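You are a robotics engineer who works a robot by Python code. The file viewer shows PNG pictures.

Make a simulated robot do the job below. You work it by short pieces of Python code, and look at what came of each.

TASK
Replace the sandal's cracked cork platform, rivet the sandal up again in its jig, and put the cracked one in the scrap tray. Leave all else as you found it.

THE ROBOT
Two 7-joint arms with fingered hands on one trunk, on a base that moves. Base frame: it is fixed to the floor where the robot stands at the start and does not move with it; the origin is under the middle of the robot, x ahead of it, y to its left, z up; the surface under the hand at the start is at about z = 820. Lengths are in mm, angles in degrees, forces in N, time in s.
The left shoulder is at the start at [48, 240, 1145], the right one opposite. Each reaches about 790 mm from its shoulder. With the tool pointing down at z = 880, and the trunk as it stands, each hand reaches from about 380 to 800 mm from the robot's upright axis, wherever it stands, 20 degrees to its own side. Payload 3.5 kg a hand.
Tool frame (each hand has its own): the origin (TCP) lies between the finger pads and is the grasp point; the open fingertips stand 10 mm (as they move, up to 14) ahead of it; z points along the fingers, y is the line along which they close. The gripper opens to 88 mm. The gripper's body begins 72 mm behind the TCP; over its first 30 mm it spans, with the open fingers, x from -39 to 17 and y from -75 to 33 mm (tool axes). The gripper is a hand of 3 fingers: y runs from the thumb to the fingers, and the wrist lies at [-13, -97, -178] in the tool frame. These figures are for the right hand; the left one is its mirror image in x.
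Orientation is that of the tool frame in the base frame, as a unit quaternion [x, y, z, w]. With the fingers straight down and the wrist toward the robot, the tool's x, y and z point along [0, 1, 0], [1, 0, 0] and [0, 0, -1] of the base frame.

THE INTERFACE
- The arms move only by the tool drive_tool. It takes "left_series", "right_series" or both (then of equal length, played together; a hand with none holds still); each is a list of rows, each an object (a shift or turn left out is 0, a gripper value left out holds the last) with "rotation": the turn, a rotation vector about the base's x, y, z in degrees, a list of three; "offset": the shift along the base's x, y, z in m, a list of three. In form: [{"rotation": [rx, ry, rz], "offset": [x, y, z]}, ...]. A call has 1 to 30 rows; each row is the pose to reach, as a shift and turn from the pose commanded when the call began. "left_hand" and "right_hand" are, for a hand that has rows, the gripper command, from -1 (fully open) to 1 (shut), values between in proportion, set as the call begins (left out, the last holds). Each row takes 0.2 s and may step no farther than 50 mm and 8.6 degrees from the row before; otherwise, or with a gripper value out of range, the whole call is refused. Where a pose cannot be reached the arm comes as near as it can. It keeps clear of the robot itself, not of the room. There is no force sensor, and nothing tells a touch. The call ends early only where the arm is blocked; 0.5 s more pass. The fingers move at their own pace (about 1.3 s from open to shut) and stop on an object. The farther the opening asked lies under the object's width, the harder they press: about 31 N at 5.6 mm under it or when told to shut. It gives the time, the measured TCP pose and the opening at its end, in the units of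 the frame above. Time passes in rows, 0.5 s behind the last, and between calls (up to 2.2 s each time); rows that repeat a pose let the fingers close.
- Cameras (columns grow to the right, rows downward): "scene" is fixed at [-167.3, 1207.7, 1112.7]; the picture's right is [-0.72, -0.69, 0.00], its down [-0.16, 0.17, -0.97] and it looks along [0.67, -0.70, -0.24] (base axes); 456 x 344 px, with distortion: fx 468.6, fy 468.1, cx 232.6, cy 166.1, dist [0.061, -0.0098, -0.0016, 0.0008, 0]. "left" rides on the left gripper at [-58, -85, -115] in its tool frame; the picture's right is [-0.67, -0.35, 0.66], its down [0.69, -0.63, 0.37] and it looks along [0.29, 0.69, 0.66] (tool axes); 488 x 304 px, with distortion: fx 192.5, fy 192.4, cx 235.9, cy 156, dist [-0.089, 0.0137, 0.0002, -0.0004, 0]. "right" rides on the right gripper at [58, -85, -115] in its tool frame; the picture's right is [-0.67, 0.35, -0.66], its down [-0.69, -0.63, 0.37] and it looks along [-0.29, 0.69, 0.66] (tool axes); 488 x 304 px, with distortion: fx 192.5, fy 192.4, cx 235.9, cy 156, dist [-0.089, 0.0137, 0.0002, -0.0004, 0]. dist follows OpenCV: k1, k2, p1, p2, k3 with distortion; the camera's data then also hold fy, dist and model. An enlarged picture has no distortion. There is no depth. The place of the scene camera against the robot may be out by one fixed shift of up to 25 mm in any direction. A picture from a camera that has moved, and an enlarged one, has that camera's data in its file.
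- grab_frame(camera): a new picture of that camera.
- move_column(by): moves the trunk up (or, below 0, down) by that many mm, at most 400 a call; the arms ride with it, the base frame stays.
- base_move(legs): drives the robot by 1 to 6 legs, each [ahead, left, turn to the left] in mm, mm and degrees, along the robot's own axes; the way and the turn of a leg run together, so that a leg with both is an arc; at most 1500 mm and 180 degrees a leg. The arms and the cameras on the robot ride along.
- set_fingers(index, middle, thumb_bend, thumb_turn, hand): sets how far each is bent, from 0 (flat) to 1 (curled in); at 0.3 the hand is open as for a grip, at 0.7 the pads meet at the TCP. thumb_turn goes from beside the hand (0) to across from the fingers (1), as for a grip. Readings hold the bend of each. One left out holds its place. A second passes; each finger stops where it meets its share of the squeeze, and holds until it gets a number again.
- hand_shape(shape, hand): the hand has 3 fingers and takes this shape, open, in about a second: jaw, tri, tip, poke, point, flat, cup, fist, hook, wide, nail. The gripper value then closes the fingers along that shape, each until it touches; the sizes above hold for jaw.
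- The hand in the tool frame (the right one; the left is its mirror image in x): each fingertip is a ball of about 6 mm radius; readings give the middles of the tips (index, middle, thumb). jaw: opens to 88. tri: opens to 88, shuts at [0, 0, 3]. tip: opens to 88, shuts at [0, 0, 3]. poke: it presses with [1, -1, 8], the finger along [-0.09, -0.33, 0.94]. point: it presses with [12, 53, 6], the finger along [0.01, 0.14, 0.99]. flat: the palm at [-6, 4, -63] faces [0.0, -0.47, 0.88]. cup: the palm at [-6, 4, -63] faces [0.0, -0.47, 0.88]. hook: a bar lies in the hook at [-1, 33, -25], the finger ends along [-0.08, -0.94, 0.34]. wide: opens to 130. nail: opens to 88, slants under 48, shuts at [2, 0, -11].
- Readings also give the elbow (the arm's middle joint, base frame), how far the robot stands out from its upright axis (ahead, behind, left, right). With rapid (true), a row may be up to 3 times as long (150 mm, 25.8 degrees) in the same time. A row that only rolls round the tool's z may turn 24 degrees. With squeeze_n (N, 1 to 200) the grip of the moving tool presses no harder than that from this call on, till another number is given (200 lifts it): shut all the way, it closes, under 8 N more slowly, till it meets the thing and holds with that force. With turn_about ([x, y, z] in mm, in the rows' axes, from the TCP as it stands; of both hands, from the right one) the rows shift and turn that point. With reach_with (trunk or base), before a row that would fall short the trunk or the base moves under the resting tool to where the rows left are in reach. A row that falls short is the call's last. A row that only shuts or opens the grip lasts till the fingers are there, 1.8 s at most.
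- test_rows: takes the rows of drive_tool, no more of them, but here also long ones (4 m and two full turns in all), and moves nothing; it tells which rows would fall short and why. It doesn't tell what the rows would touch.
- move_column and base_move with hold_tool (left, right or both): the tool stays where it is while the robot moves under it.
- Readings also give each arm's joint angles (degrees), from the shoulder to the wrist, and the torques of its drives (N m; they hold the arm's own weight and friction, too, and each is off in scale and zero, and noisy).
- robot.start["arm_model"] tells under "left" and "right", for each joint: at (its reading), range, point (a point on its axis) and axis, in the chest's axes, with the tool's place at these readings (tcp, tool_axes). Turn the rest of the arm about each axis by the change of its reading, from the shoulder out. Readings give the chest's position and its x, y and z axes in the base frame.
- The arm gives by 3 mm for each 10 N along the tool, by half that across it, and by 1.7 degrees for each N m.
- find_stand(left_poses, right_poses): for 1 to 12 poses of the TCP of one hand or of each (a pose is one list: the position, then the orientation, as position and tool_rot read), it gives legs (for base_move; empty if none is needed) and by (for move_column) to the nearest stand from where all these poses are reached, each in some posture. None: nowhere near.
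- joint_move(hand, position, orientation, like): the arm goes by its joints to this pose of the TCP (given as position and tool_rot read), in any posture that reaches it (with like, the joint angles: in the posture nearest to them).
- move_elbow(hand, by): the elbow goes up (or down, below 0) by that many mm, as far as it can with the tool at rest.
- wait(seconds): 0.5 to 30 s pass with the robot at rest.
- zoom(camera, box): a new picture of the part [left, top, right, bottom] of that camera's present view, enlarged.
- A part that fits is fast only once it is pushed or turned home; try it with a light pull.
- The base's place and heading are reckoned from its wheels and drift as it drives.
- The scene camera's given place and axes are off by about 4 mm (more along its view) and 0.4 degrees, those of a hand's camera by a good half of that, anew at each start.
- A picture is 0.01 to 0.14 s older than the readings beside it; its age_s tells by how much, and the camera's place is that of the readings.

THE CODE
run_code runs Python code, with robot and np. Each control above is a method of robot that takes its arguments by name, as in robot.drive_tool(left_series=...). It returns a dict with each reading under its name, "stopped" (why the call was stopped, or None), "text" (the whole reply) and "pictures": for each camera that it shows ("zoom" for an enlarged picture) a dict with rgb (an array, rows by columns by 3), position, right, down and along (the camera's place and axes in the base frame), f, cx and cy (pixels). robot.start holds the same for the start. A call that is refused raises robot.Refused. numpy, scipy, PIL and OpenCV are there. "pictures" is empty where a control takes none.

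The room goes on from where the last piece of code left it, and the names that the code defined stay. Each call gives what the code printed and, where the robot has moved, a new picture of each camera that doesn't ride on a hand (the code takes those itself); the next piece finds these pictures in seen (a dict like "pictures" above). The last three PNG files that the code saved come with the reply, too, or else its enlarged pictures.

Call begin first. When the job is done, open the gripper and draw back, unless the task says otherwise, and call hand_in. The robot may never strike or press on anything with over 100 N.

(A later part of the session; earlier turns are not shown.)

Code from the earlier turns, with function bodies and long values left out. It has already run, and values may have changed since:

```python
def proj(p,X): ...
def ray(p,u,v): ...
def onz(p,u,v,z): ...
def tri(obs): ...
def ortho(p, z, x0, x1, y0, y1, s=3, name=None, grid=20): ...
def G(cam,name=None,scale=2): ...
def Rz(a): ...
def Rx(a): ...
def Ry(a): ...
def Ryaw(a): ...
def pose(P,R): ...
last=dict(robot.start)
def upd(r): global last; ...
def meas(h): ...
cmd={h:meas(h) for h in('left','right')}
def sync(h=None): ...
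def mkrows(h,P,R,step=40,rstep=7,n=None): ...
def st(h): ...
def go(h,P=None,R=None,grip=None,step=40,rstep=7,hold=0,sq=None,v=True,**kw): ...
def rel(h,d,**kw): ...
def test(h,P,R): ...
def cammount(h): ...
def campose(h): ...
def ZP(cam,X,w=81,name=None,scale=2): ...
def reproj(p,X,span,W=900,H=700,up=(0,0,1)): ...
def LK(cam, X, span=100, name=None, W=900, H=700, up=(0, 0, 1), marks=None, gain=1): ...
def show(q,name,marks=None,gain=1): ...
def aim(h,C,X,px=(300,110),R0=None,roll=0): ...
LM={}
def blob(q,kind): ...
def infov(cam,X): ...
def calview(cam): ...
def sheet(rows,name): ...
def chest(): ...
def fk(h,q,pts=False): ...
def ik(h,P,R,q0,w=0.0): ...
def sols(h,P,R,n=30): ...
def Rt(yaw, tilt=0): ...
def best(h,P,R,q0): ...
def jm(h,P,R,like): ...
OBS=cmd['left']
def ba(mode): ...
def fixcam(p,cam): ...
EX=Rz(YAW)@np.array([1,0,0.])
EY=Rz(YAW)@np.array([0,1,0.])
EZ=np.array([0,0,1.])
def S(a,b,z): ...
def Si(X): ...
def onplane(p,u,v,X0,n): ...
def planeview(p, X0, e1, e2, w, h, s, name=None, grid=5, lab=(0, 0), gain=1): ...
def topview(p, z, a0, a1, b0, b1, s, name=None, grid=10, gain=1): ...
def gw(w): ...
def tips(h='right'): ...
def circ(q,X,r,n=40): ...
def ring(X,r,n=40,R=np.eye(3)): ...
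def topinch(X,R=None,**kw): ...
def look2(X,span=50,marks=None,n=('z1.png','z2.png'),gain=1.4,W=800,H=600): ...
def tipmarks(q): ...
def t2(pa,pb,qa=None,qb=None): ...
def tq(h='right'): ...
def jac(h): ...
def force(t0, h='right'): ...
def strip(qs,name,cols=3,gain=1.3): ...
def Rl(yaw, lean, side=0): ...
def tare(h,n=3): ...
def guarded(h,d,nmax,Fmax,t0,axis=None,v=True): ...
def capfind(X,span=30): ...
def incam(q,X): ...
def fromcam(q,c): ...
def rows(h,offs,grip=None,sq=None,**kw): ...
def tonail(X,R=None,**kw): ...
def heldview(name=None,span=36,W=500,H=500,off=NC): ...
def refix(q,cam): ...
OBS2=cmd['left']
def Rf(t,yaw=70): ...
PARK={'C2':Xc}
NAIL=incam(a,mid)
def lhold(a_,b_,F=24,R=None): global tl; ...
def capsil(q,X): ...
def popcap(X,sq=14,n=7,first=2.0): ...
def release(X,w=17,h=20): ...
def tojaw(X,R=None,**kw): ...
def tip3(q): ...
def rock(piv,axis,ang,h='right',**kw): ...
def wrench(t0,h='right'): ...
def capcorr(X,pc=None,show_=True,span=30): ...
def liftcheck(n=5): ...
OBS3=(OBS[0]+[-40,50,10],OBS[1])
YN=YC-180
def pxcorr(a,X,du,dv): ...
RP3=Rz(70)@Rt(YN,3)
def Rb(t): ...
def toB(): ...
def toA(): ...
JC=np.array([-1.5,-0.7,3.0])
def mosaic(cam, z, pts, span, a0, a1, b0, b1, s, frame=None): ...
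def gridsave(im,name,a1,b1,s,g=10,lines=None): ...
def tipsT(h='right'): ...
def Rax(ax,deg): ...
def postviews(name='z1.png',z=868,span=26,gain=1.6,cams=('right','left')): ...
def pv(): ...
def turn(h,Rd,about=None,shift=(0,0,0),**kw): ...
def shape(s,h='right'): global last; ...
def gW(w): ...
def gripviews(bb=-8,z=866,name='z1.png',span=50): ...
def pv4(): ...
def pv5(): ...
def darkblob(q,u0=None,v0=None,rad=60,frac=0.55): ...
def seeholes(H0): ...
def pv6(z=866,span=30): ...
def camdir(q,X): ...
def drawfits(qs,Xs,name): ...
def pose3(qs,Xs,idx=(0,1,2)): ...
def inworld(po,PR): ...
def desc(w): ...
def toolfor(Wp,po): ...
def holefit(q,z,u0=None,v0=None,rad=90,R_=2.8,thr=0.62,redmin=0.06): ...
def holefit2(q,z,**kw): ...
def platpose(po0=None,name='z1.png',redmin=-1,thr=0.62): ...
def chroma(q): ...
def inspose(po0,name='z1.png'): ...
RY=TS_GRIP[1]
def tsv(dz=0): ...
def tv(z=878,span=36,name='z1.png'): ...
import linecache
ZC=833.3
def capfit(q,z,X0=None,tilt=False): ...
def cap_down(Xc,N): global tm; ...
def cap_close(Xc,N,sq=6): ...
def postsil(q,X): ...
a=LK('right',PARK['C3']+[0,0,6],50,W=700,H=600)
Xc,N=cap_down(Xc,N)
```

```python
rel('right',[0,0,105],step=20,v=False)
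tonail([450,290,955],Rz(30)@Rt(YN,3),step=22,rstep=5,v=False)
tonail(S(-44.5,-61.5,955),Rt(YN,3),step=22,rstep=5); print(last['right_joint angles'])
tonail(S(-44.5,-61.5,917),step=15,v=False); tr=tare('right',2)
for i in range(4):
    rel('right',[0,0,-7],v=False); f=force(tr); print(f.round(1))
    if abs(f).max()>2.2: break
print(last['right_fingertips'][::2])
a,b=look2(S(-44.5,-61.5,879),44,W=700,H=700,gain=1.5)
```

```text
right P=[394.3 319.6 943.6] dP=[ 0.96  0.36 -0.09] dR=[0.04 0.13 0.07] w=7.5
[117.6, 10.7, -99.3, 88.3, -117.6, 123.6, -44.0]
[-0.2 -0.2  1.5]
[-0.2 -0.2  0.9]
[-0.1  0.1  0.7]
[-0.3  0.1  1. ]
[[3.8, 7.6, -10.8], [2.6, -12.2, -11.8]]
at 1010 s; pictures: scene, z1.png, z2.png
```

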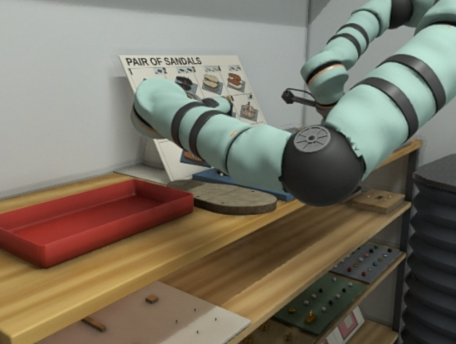

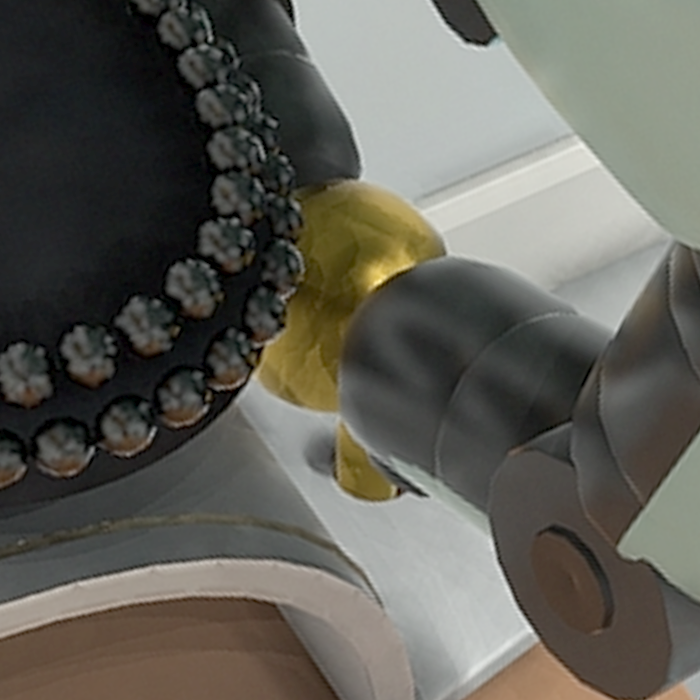

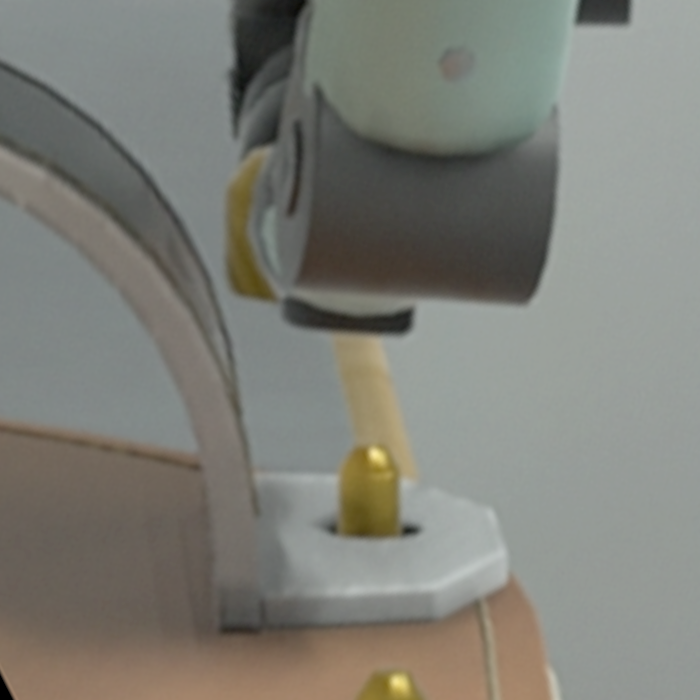

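```python
Xc,e1=t2((347,296),(327,223)); Xp,e2=t2((366,477),(370,527)); print(Si(Xc).round(2),e1,Si(Xp).round(2),e2)
d=Xp-Xc; da=-2.7; db=d@EY; print(d@EX,db)
rel('right',da*EX+db*EY+np.array([0,0,-3]),step=3,v=False); rel('right',[0,0,-3.5],v=False)
a,b=look2(S(-44.5,-61.5,876),44,W=700,H=700,gain=1.5)
```

```text
[-42.89 -58.99 887.51] 0.06430824136828614 [-45.22 -59.86 867.76] 0.49992223749722886
-2.334246985235022 -0.8717617458912793
at 1011 s; pictures: scene, z1.png, z2.png
```

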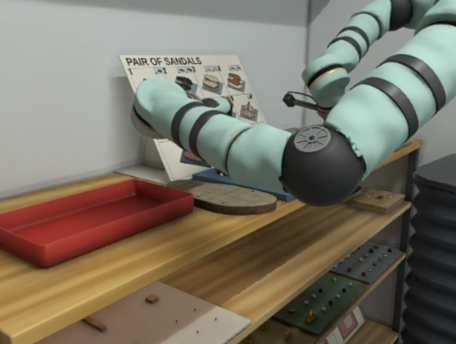

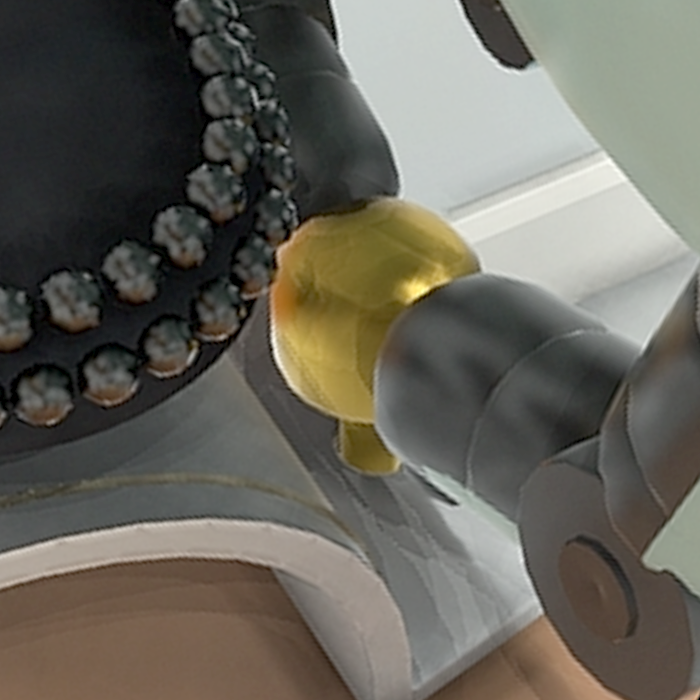

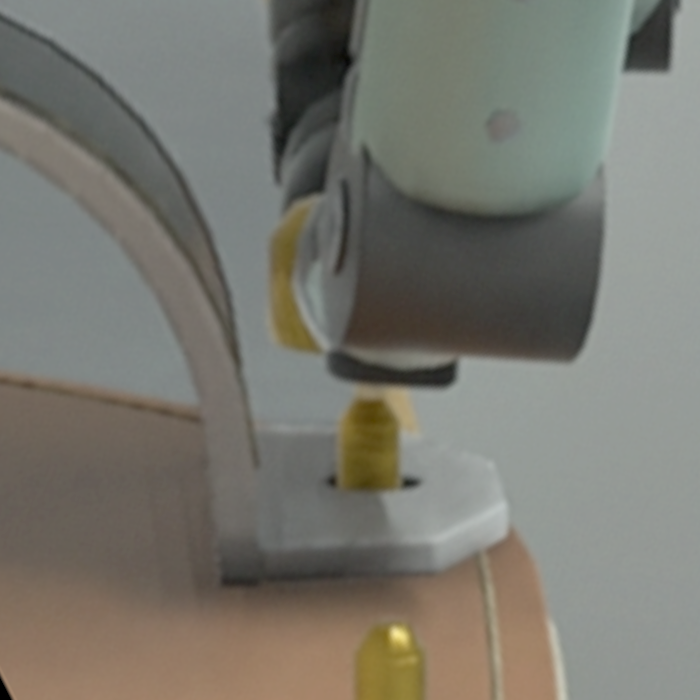

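```python
def cap_lower(X,steps=(2,1.5,1.2,1.2,1.2,1.0,0.8,0.8,0.8)):
    tot=0
    for dz in steps:
        rel('right',[0,0,-dz],v=False); tot+=dz; f=force(tr); print(round(tot,1),round(cmd['right'][0][2],1),f.round(1))
        if f[2]>2.3: break
    qs=list(look2(X,36,W=500,H=500,gain=1.5)); strip(qs,'z2.png',cols=2,gain=1.5)
rel('right',-0.2*EY,v=False)
cap_lower(S(-44.5,-61.5,874))
```

```text
2 869.2 [ 0.2 -0.   1. ]
3.5 867.7 [ 0.2 -0.1  0.8]
4.7 866.5 [ 0.1 -0.   0.9]
5.9 865.3 [0.1 0.5 1.3]
7.1 864.1 [ 0.3 -0.4  0.8]
8.1 863.1 [ 0.3 -0.4  2. ]
8.9 862.3 [0.2 0.9 0.4]
9.7 861.5 [1.1 0.8 3.4]
at 1015 s; pictures: scene, z1.png, z2.png
```

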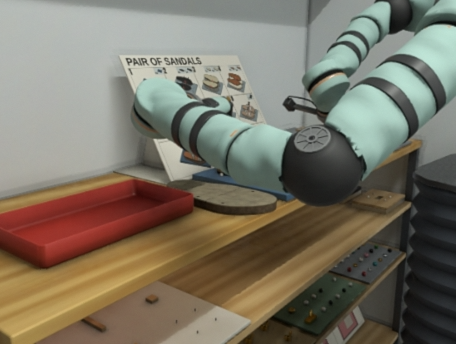

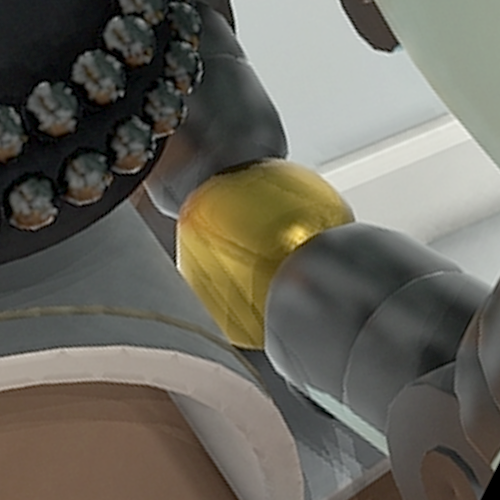

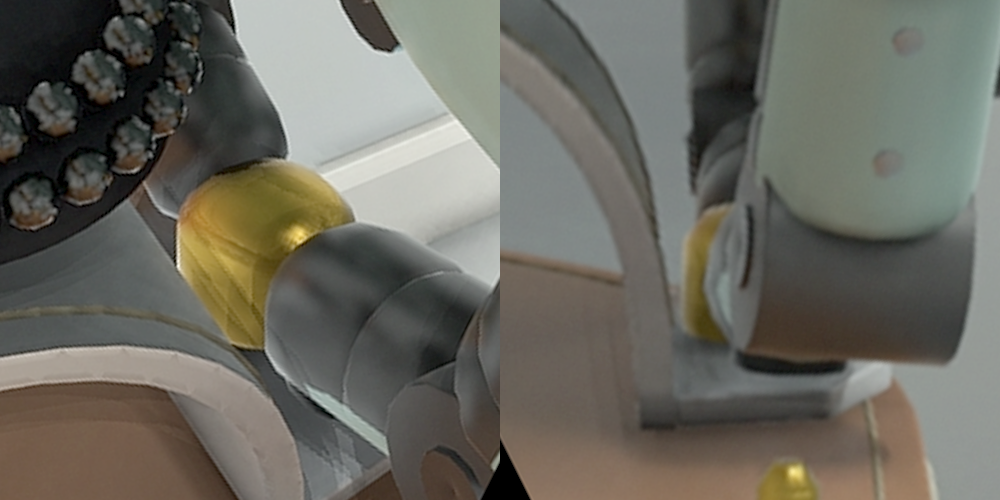

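```python
rel('right',[0,0,0.7],v=False)
q=release(S(-44.5,-61.5,873),w=17,h=20)
rel('right',[0,0,70],step=20)
def capviews(Xs,name='z1.png',cam='left',span=30):
    qs=[LK(cam,X,span,None,W=400,H=400) for X in Xs]; strip(qs,name,cols=min(len(qs),4),gain=1.5); return qs
qs=capviews([LM['D1'],LM['D3'],S(47,-61.3,872),S(-44.5,-61.5,872)])
```

```text
[[3.6, 9.1, -9.6], [2.5, -13.2, -10.9]]
[[2.0, 14.2, -11.0], [1.9, -17.8, -11.7]]
right P=[389.9 317.8 952.6] dP=[-0.88 -0.06  0.41] dR=[-0.06  0.01  0.06] w=17.9
at 1020 s; pictures: scene, s.png, z1.png
```

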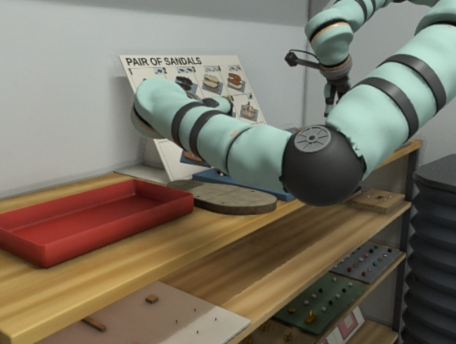

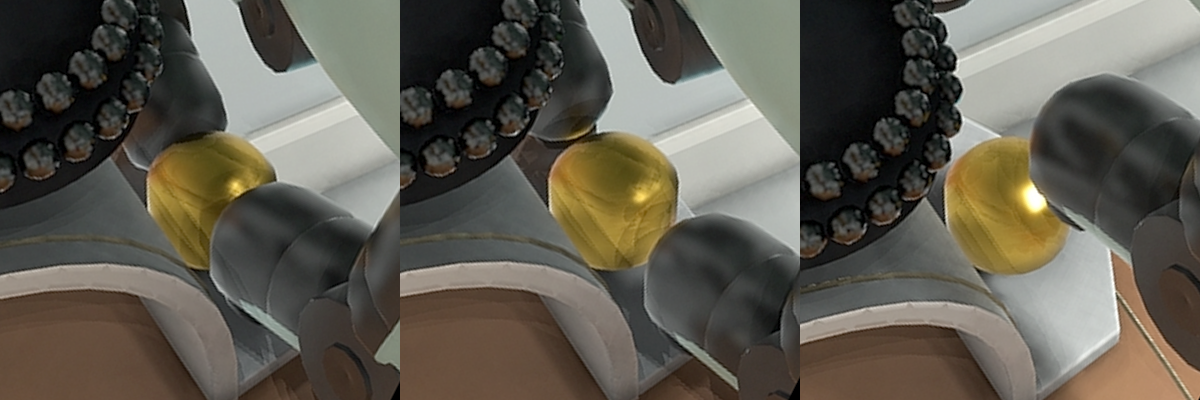

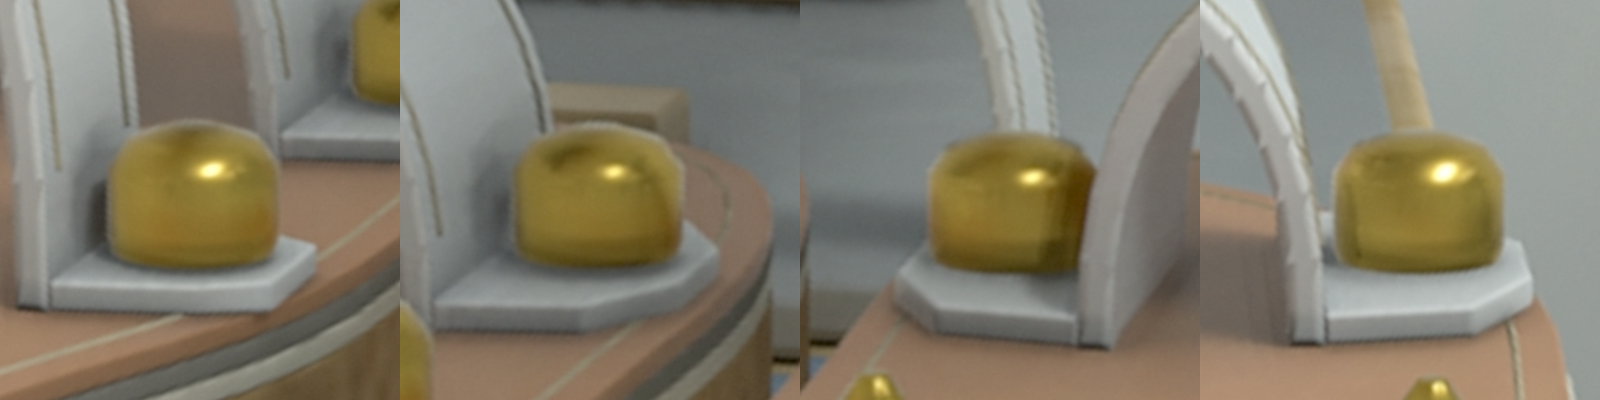

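```python
rel('right',[0,0,50],step=30,v=False)
toB(); print(last['right_joint angles'])
r_=shape('jaw')
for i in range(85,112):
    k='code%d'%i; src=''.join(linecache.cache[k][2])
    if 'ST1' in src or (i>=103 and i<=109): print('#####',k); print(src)
```

```text
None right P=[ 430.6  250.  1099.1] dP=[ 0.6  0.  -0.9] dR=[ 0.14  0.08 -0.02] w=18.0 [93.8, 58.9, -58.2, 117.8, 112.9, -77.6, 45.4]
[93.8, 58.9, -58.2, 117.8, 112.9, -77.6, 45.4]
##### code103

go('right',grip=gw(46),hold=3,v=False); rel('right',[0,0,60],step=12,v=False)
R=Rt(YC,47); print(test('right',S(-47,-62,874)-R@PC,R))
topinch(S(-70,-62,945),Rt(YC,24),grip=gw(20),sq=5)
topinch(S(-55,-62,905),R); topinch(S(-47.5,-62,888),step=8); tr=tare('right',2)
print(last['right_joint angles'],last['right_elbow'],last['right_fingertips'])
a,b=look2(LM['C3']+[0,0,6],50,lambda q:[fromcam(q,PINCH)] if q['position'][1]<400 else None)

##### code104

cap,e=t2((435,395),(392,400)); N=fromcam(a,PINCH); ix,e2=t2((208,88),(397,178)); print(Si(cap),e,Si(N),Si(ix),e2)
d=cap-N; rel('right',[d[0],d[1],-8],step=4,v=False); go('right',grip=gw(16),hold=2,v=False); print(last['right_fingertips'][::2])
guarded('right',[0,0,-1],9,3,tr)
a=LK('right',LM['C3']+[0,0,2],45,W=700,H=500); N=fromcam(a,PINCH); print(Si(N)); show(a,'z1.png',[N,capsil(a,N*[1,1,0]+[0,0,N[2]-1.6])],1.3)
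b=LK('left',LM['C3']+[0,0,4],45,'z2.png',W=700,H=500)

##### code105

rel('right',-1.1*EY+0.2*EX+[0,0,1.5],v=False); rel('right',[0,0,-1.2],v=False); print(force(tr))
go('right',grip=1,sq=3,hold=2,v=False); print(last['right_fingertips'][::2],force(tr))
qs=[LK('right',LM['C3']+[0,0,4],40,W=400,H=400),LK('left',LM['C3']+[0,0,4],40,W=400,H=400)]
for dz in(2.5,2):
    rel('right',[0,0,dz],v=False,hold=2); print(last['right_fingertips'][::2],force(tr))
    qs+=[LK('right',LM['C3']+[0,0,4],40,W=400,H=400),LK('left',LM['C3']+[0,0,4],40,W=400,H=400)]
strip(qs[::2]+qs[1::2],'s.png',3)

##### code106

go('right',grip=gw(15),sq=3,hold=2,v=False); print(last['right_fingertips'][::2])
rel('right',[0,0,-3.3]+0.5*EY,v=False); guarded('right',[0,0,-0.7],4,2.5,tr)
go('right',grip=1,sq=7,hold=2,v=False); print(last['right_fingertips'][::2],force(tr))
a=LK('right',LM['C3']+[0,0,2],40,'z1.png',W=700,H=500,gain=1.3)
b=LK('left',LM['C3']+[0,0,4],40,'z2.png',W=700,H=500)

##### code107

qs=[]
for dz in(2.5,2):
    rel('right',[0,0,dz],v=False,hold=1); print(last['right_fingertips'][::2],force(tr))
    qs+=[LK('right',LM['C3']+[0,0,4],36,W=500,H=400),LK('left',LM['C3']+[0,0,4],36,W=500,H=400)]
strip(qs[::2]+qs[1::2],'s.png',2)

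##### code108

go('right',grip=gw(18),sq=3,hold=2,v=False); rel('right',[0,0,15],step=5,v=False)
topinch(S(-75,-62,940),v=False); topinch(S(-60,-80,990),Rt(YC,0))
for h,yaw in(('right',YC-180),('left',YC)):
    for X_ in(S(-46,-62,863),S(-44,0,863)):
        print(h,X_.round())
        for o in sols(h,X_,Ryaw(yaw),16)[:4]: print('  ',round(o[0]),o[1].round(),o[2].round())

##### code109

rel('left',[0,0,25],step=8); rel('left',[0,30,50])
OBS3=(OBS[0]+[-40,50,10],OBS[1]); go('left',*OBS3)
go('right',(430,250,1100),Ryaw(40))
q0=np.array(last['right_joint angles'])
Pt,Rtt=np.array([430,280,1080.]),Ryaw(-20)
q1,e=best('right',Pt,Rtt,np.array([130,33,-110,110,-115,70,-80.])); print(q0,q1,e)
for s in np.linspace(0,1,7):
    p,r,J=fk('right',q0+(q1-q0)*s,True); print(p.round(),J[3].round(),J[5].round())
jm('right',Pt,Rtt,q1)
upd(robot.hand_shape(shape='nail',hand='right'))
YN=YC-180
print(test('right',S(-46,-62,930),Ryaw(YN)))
at 1030 s; pictures: scene
```

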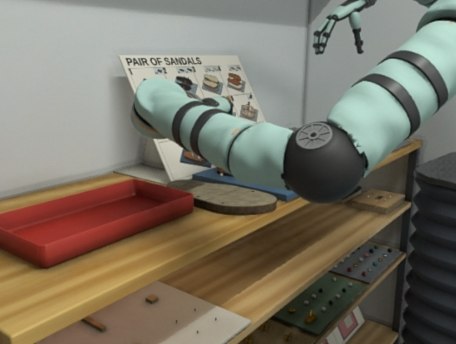

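```python
go('left',OBS3[0]+[0,0,60],OBS3[1],step=35,v=False)
go('left',OBS2[0]+[0,70,30],OBS2[1],step=35)
tojaw([572,150,960],RY,grip=gw(34),sq=10,step=30)
tojaw([572,158,905],RY,step=20); print(last['right_joint angles'],last['right_elbow'])
r=G('right','r.png',2)
Hn=np.array([572,158,831.])-43.9*EX; Hf=np.array([572,158,831.])+43.9*EX
qs=[LK('right',Hn,36,None,W=480,H=480),LK('left',Hn,36,None,W=480,H=480),LK('left',Hf,36,None,W=480,H=480)]
strip(qs,'z1.png',cols=3,gain=1.3)
b=LK('left',np.array([572,158,868.]),130,'z2.png',W=1000,H=800,gain=1.4)
```

```text
left P=[519.4 325.8 997.6] dP=[ 1.69 -1.41  0.83] dR=[-0.01  0.11  0.16] w=0.1
right P=[571.9 149.1 963.6] dP=[ 1.47 -1.42  0.6 ] dR=[ 0.11  0.12 -0.05] w=33.8
right P=[571.6 158.2 907.7] dP=[ 1.17 -0.32 -0.3 ] dR=[-0.01  0.11  0.07] w=33.8
[71.0, 41.2, -51.0, 65.1, 131.3, -91.7, -39.0] [338.4, -71.6, 1082.5]
at 1037 s; pictures: scene, r.png, z1.png, z2.png
```

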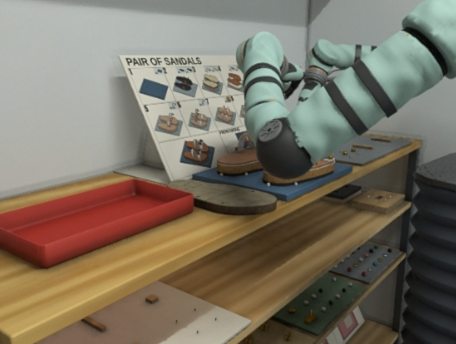

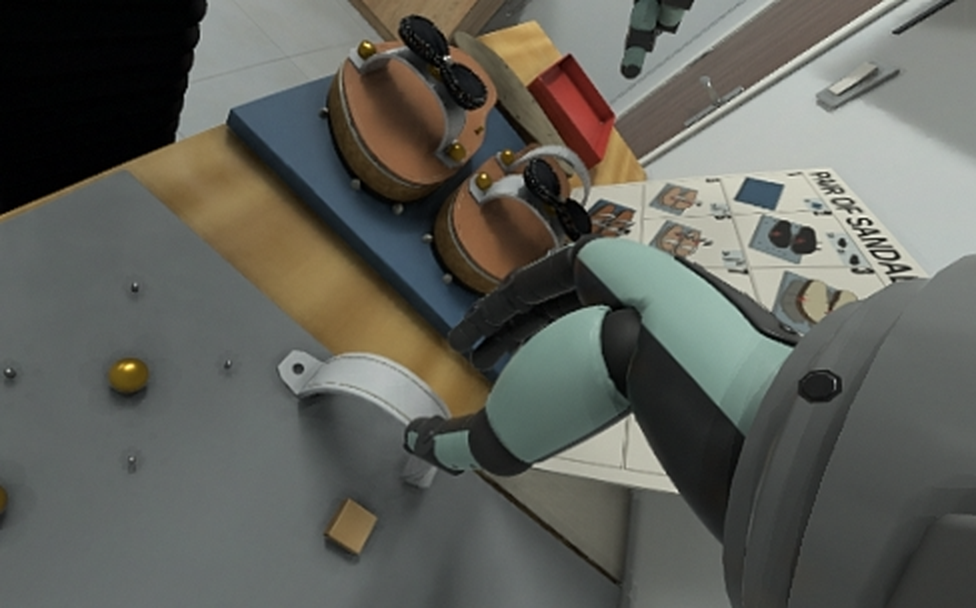

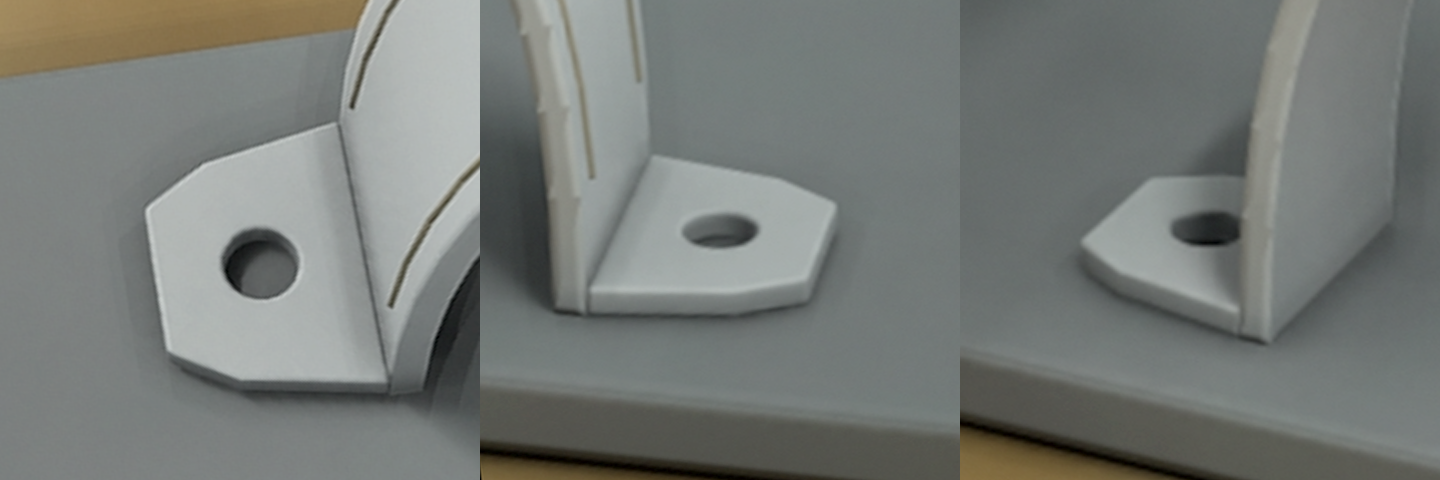

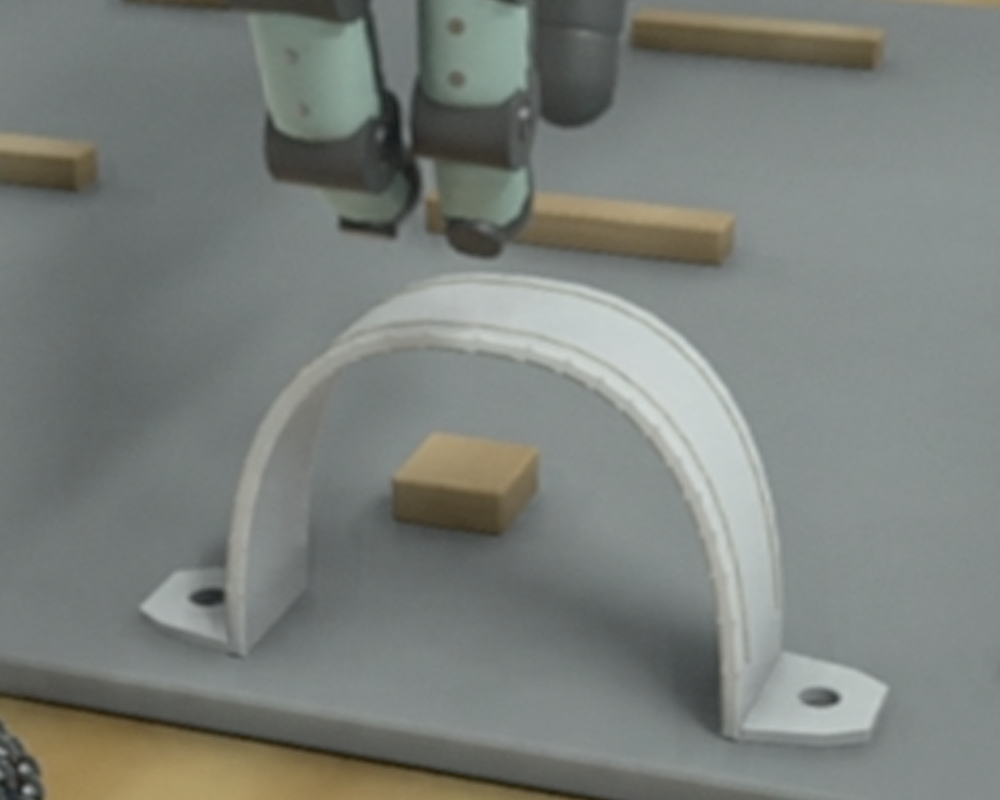

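```python
Xn,e=t2((260,263),(240,230),qs[0],qs[1]); XnL=onz(qs[1],240,230,Xn[2]); XfL=onz(qs[2],248,228,Xn[2])
v=XfL-XnL; print(Xn,e,np.linalg.norm(v),np.degrees(np.arctan2(v[1],v[0])))
u=v/np.linalg.norm(v); nrm=np.array([-u[1],u[0],0]); ctrL=(XfL+XnL)/2
eg=onplane(b,462,338,ctrL+10.5*nrm,nrm); print('edge',eg,(eg-ctrL)@u, eg[2]-Xn[2])
p1=onz(qs[0],339,124,Xn[2]); p2=onz(qs[0],387,380,Xn[2]); print('fold',np.linalg.norm(p1-p2),np.degrees(np.arctan2(*(p1-p2)[[1,0]])))
XnR=onz(qs[0],260,263,Xn[2]); print(XnR)
```

```text
[529.44 150.94 830.73] 0.3931307090807661 87.95574376820808 6.351626748032399
edge [573.28 166.42 879.46] 1.7118778720160939 48.73376069265112
fold 21.27835620490409 96.29082556872245
[529.82 151.05 830.73]
at 1037 s; pictures: none, as the robot has not moved
```

```python
RYI=Rax(EZ,-0.3)@RY
ctr=np.array([529.7,151.0,0])+43.95*u
Ps=ctr-RYI@JC; Ps[2]=880.8
go('right',Ps+[0,0,14],RYI,step=10,v=False); t0=tare('right')
for dz in [8,3,0]:
    go('right',Ps+[0,0,dz],RYI,v=False); print(force(t0).round(1))
Xk=ctr+[0,0,879.5]
qs=[LK('right',Xk,60,None,W=600,H=450),LK('left',Xk,60,None,W=600,H=450)]
go('right',grip=1,sq=3.5,hold=8); print(force(t0).round(1),last['right_fingertips'])
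qs+=[LK('right',Xk,60,None,W=600,H=450),LK('left',Xk,60,None,W=600,H=450)]
strip(qs,'z1.png',cols=2,gain=1.4)
b=LK('left',np.array([572,158,868.]),130,'z2.png',W=1000,H=800,gain=1.4)
```

```text
[-0.2 -0.4  0.5]
[-0.2 -0.6  0.9]
[-0.3 -0.6  0.8]
right P=[572.4 156.4 880.2] dP=[ 0.59  0.01 -0.6 ] dR=[-0.01  0.11  0.25] w=16.6
[ 0.1 -0.3  0.4] [[4.8, 13.3, 3.4], [-8.4, 14.9, 3.5], [-0.2, -17.2, 2.9]]
at 1043 s; pictures: scene, z1.png, z2.png
```

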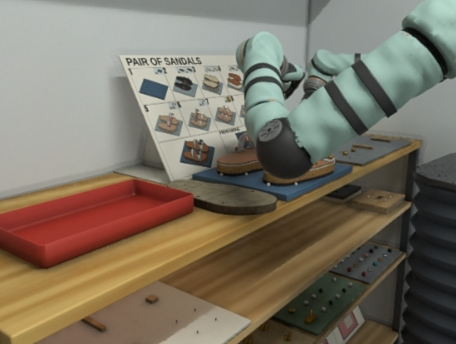

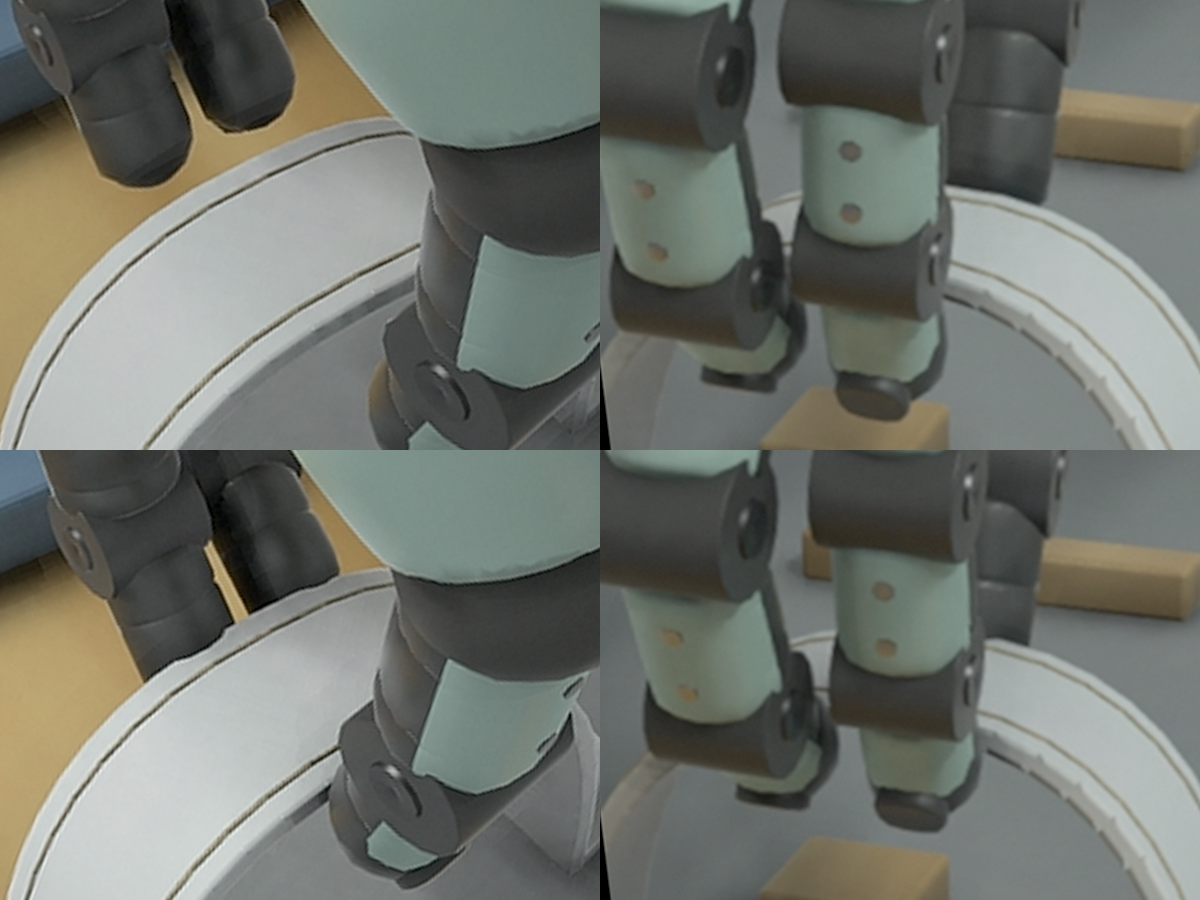

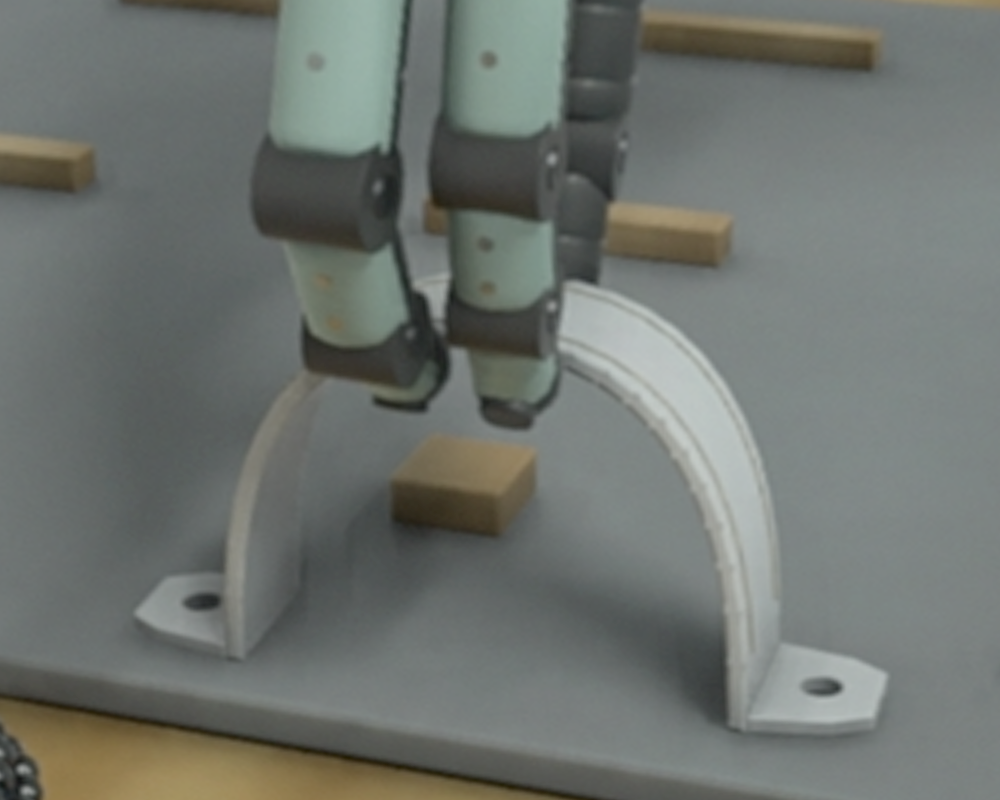

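```python
rel('right',[0,0,8],step=4,v=False); print(last['right_fingertips'])
b1=LK('left',np.array([572,158,873.]),130,None,W=700,H=560)
rel('right',[0,0,20],step=8,v=False); print(last['right_fingertips'])
b2=LK('left',np.array([572,158,893.]),130,None,W=700,H=560)
strip([b1,b2],'z2.png',cols=2,gain=1.4)
```

```text
[[4.8, 13.3, 3.4], [-9.5, 13.3, 3.1], [1.8, -17.3, 1.7]]
[[4.8, 13.3, 3.4], [-9.5, 13.3, 3.1], [1.8, -17.3, 1.7]]
at 1045 s; pictures: scene, z2.png
```

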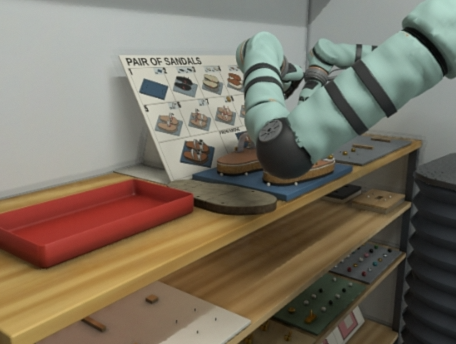

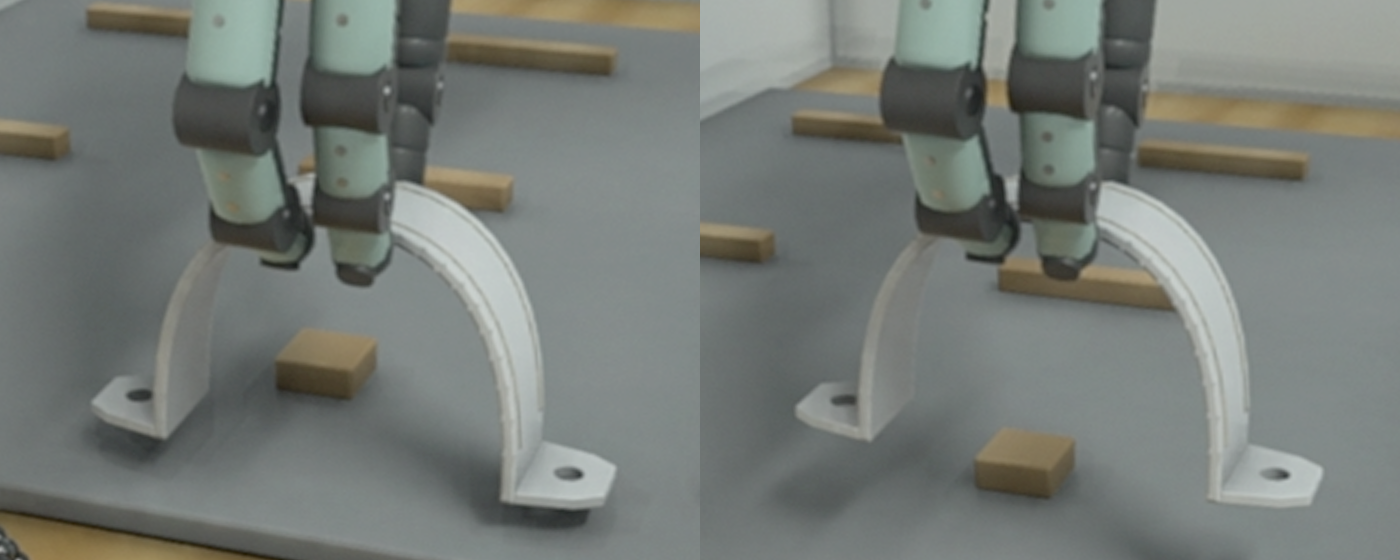

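```python
go('left',OBS[0]+[0,0,60],OBS[1],step=35,v=False)
go('left',*OBS,step=25,v=False)
P=cmd['right'][0].copy(); P[2]=982
go('right',P,step=15,v=False)
go('right',S(0,-160,982),step=18,v=False)
go('right',S(-1,-0.5,982),step=18,v=False)
go('right',S(-1,-0.5,940),step=10); print(last['right_fingertips'])
def iv(z=878,span=40,name='z1.png'):
    qs=[LK('right',S(-42.6,-1.3,z),span,None,W=520,H=520),LK('left',S(-42.6,-1.3,z),span,None,W=520,H=520),LK('left',S(45.3,-1.2,z),span,None,W=520,H=520)]
    strip(qs,name,cols=3,gain=1.3); return qs
qs=iv(881)
q=LK('left',S(0,-1,900),150,'z2.png',W=1000,H=650,gain=1.4)
```

```text
right P=[430.2 385.7 939. ] dP=[-0.81 -0.39 -1.  ] dR=[-0.01  0.11  0.37] w=17.5
[[4.8, 13.3, 3.4], [-9.1, 14.8, 2.5], [-0.2, -17.2, 1.2]]
at 1056 s; pictures: scene, z1.png, z2.png
```

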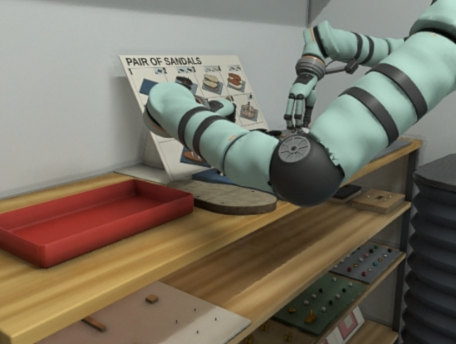

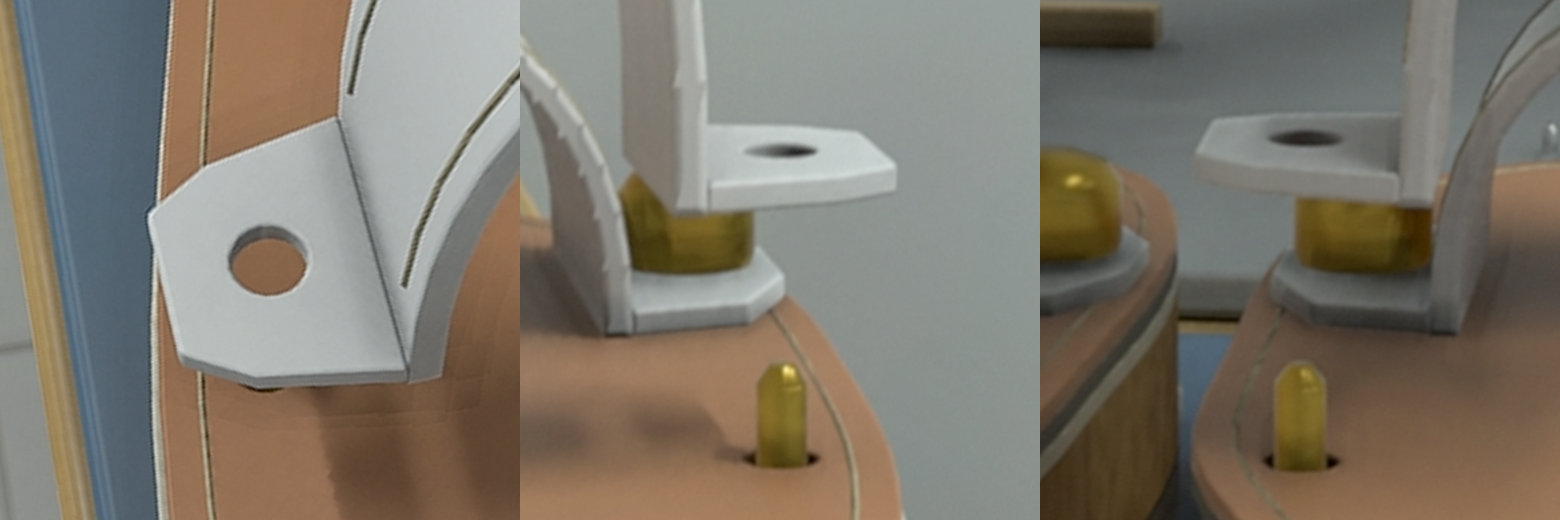

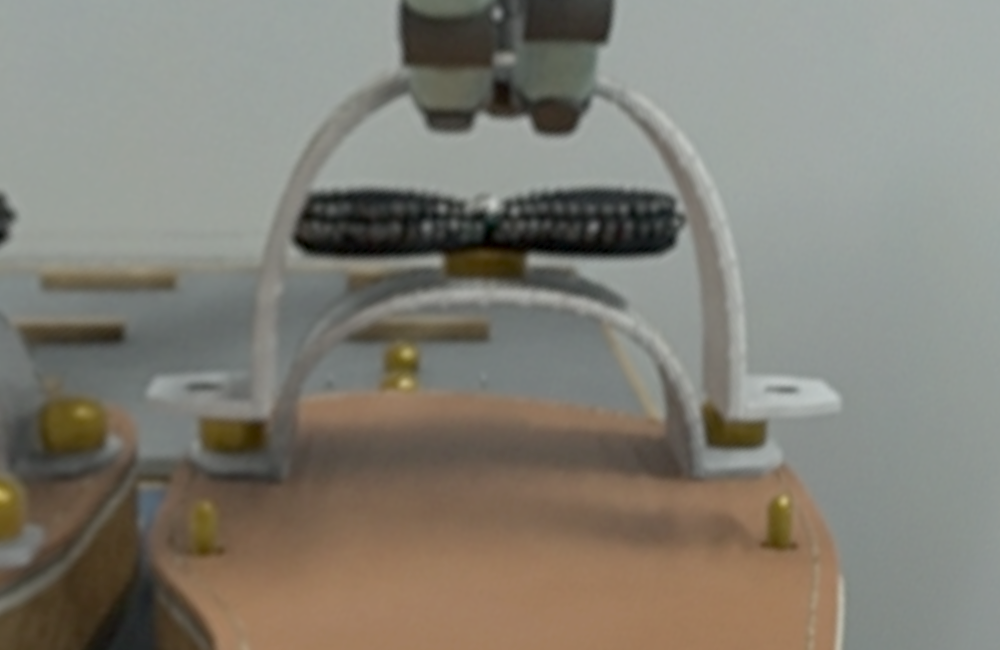

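```python
Xh,e=t2((268,260),(261,150),qs[0],qs[1]); print(Si(Xh).round(2),e)
rim=Si(onz(qs[0],262,392,865.3)); print('insole hole rim',rim.round(2),'-> post b',rim[1]+2.8)
p1=Si(onz(qs[0],338,118,Xh[2])); p2=Si(onz(qs[0],407,371,Xh[2])); yw=-np.degrees(np.arctan2(p1[0]-p2[0],p1[1]-p2[1])); print(np.linalg.norm(p1-p2),'yaw',yw)
db=(rim[1]+2.8)-Si(Xh)[1]; print(db)
turn('right',Rax(EZ,-yw*0.8),Xh,np.clip(db,-3,3)*EY+0.2*EX+np.array([0,0,-11.5]),step=5)
qs=iv(875)
```

```text
[-43.07  -5.19 888.86] 0.33462686780461526
insole hole rim [-43.22  -5.51 865.3 ] -> post b -2.707671405213543
21.400324282416605 yaw 1.9512511888509627
2.4789000853084238
right P=[431.  388.7 928.2] dP=[-0.16  1.25 -0.3 ] dR=[-0.12  0.22  0.32] w=17.5
at 1057 s; pictures: scene, z1.png
```

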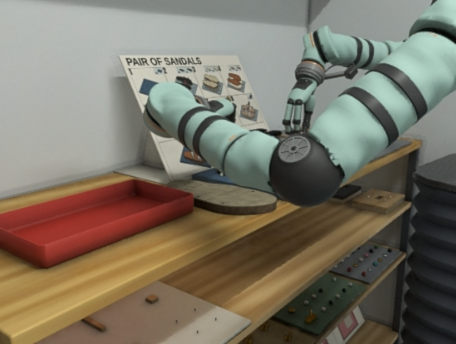

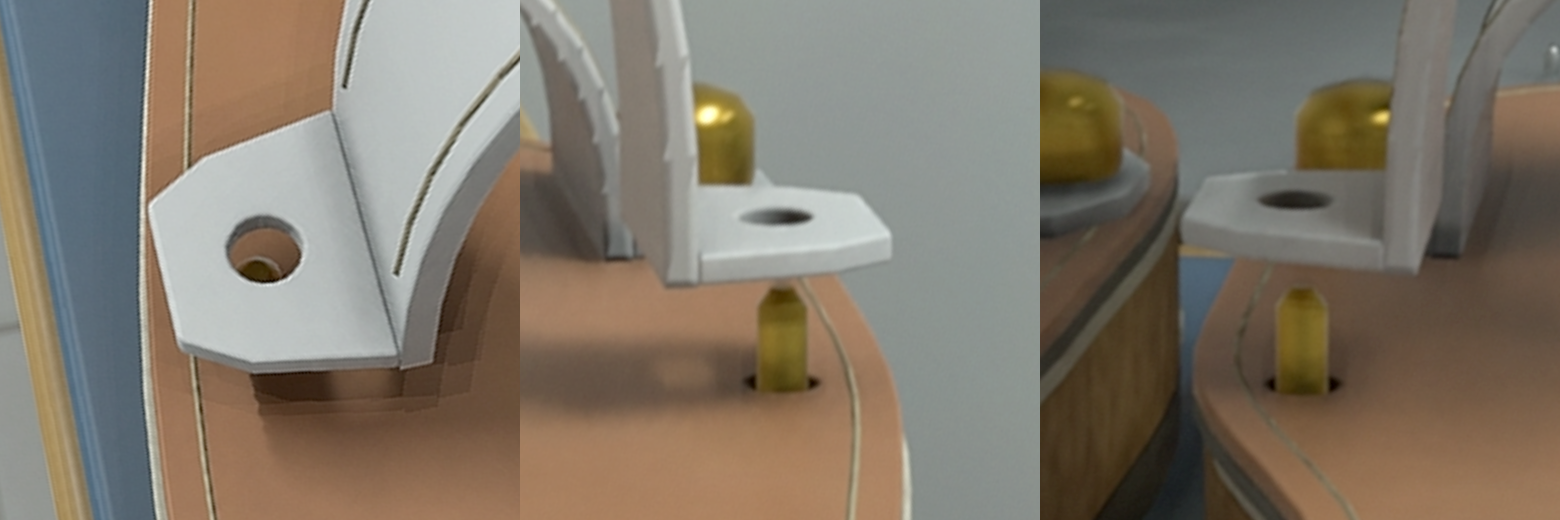

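```python
Xh,e=t2((265,249),(256,216),qs[0],qs[1]); Xp,e2=t2((259,268),(262,290),qs[0],qs[1]); print(Si(Xh).round(2),Si(Xp).round(2))
p1=Si(onz(qs[0],331,112,Xh[2])); p2=Si(onz(qs[0],398,356,Xh[2])); yw=-np.degrees(np.arctan2(p1[0]-p2[0],p1[1]-p2[1])); print('yaw',yw)
db=float(np.clip((Xp-Xh)@EY,-1.5,1.5))
turn('right',Rax(EZ,-(yw-0.2)*0.7),Xh,db*EY-0.55*EX+np.array([0,0,-2.5]),step=3,v=False)
t0=tare('right')
for dz in [1.5,1.5,1.5]:
    rel('right',[0,0,-dz],v=False); f=force(t0); print(f.round(1),last['right_gripper_width'])
    if f[2]>1.8: break
qs=iv(872)
```

```text
[-42.4   -2.05 878.31] [-42.63  -0.87 872.73]
yaw 0.5708609119656263
[ 0.   0.1 -0. ] 17.5
[-0.  -0.6  0.8] 17.5
[ 0.1 -0.3  0.6] 17.5
at 1060 s; pictures: scene, z1.png
```

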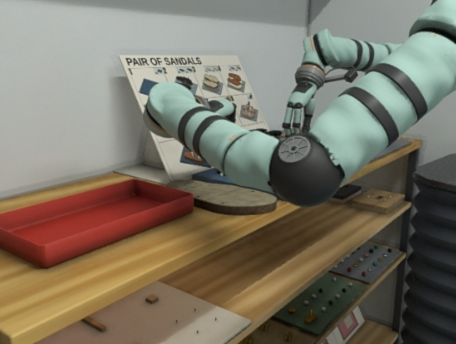

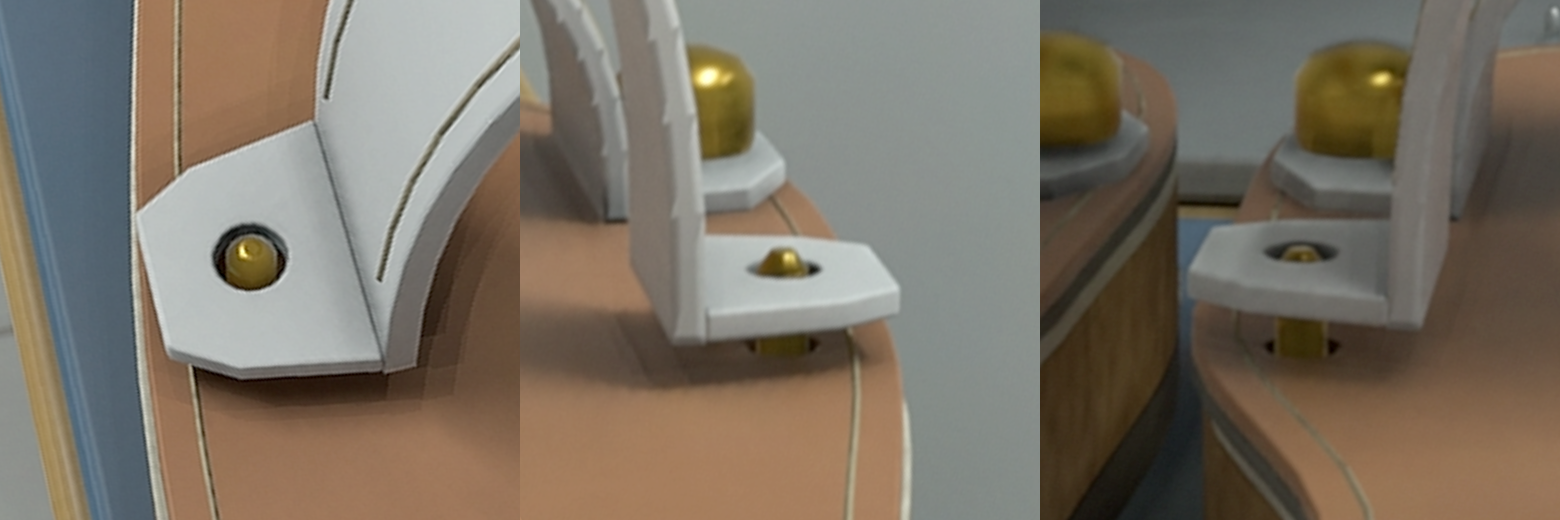

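```python
for dz in [2,1.5,1.0,0.7]:
    rel('right',[0,0,-dz],v=False); f=force(t0); print(f.round(1),last['right_gripper_width'])
    if f[2]>1.5: break
IS_SET=(cmd['right'][0].copy(),cmd['right'][1].copy()); print(Si(IS_SET[0]))
go('right',grip=1,sq=1,hold=2,v=False)
go('right',grip=gw(33),sq=3,hold=5)
rel('right',[0,0,14],step=7,v=False); print(force(t0).round(1))
rel('right',[0,0,40],step=20)
qs=iv(870)
q=LK('left',S(0,-1,890),150,'z2.png',W=1000,H=650,gain=1.4)
```

```text
[-0.  -0.5  0.6] 17.5
[ 0.3 -0.7  0.9] 17.5
[-0.  -0.7  1.6] 17.5
[ -1.23   1.83 917.  ]
right P=[431.3 388.6 916.7] dP=[ 0.79  0.22 -0.3 ] dR=[-0.24  0.22 -0.11] w=30.1
[0.3 0.2 0.3]
right P=[430.1 389.3 969.9] dP=[-0.41  0.92 -1.1 ] dR=[-0.24  0.22 -0.11] w=30.1
at 1066 s; pictures: scene, z1.png, z2.png
```

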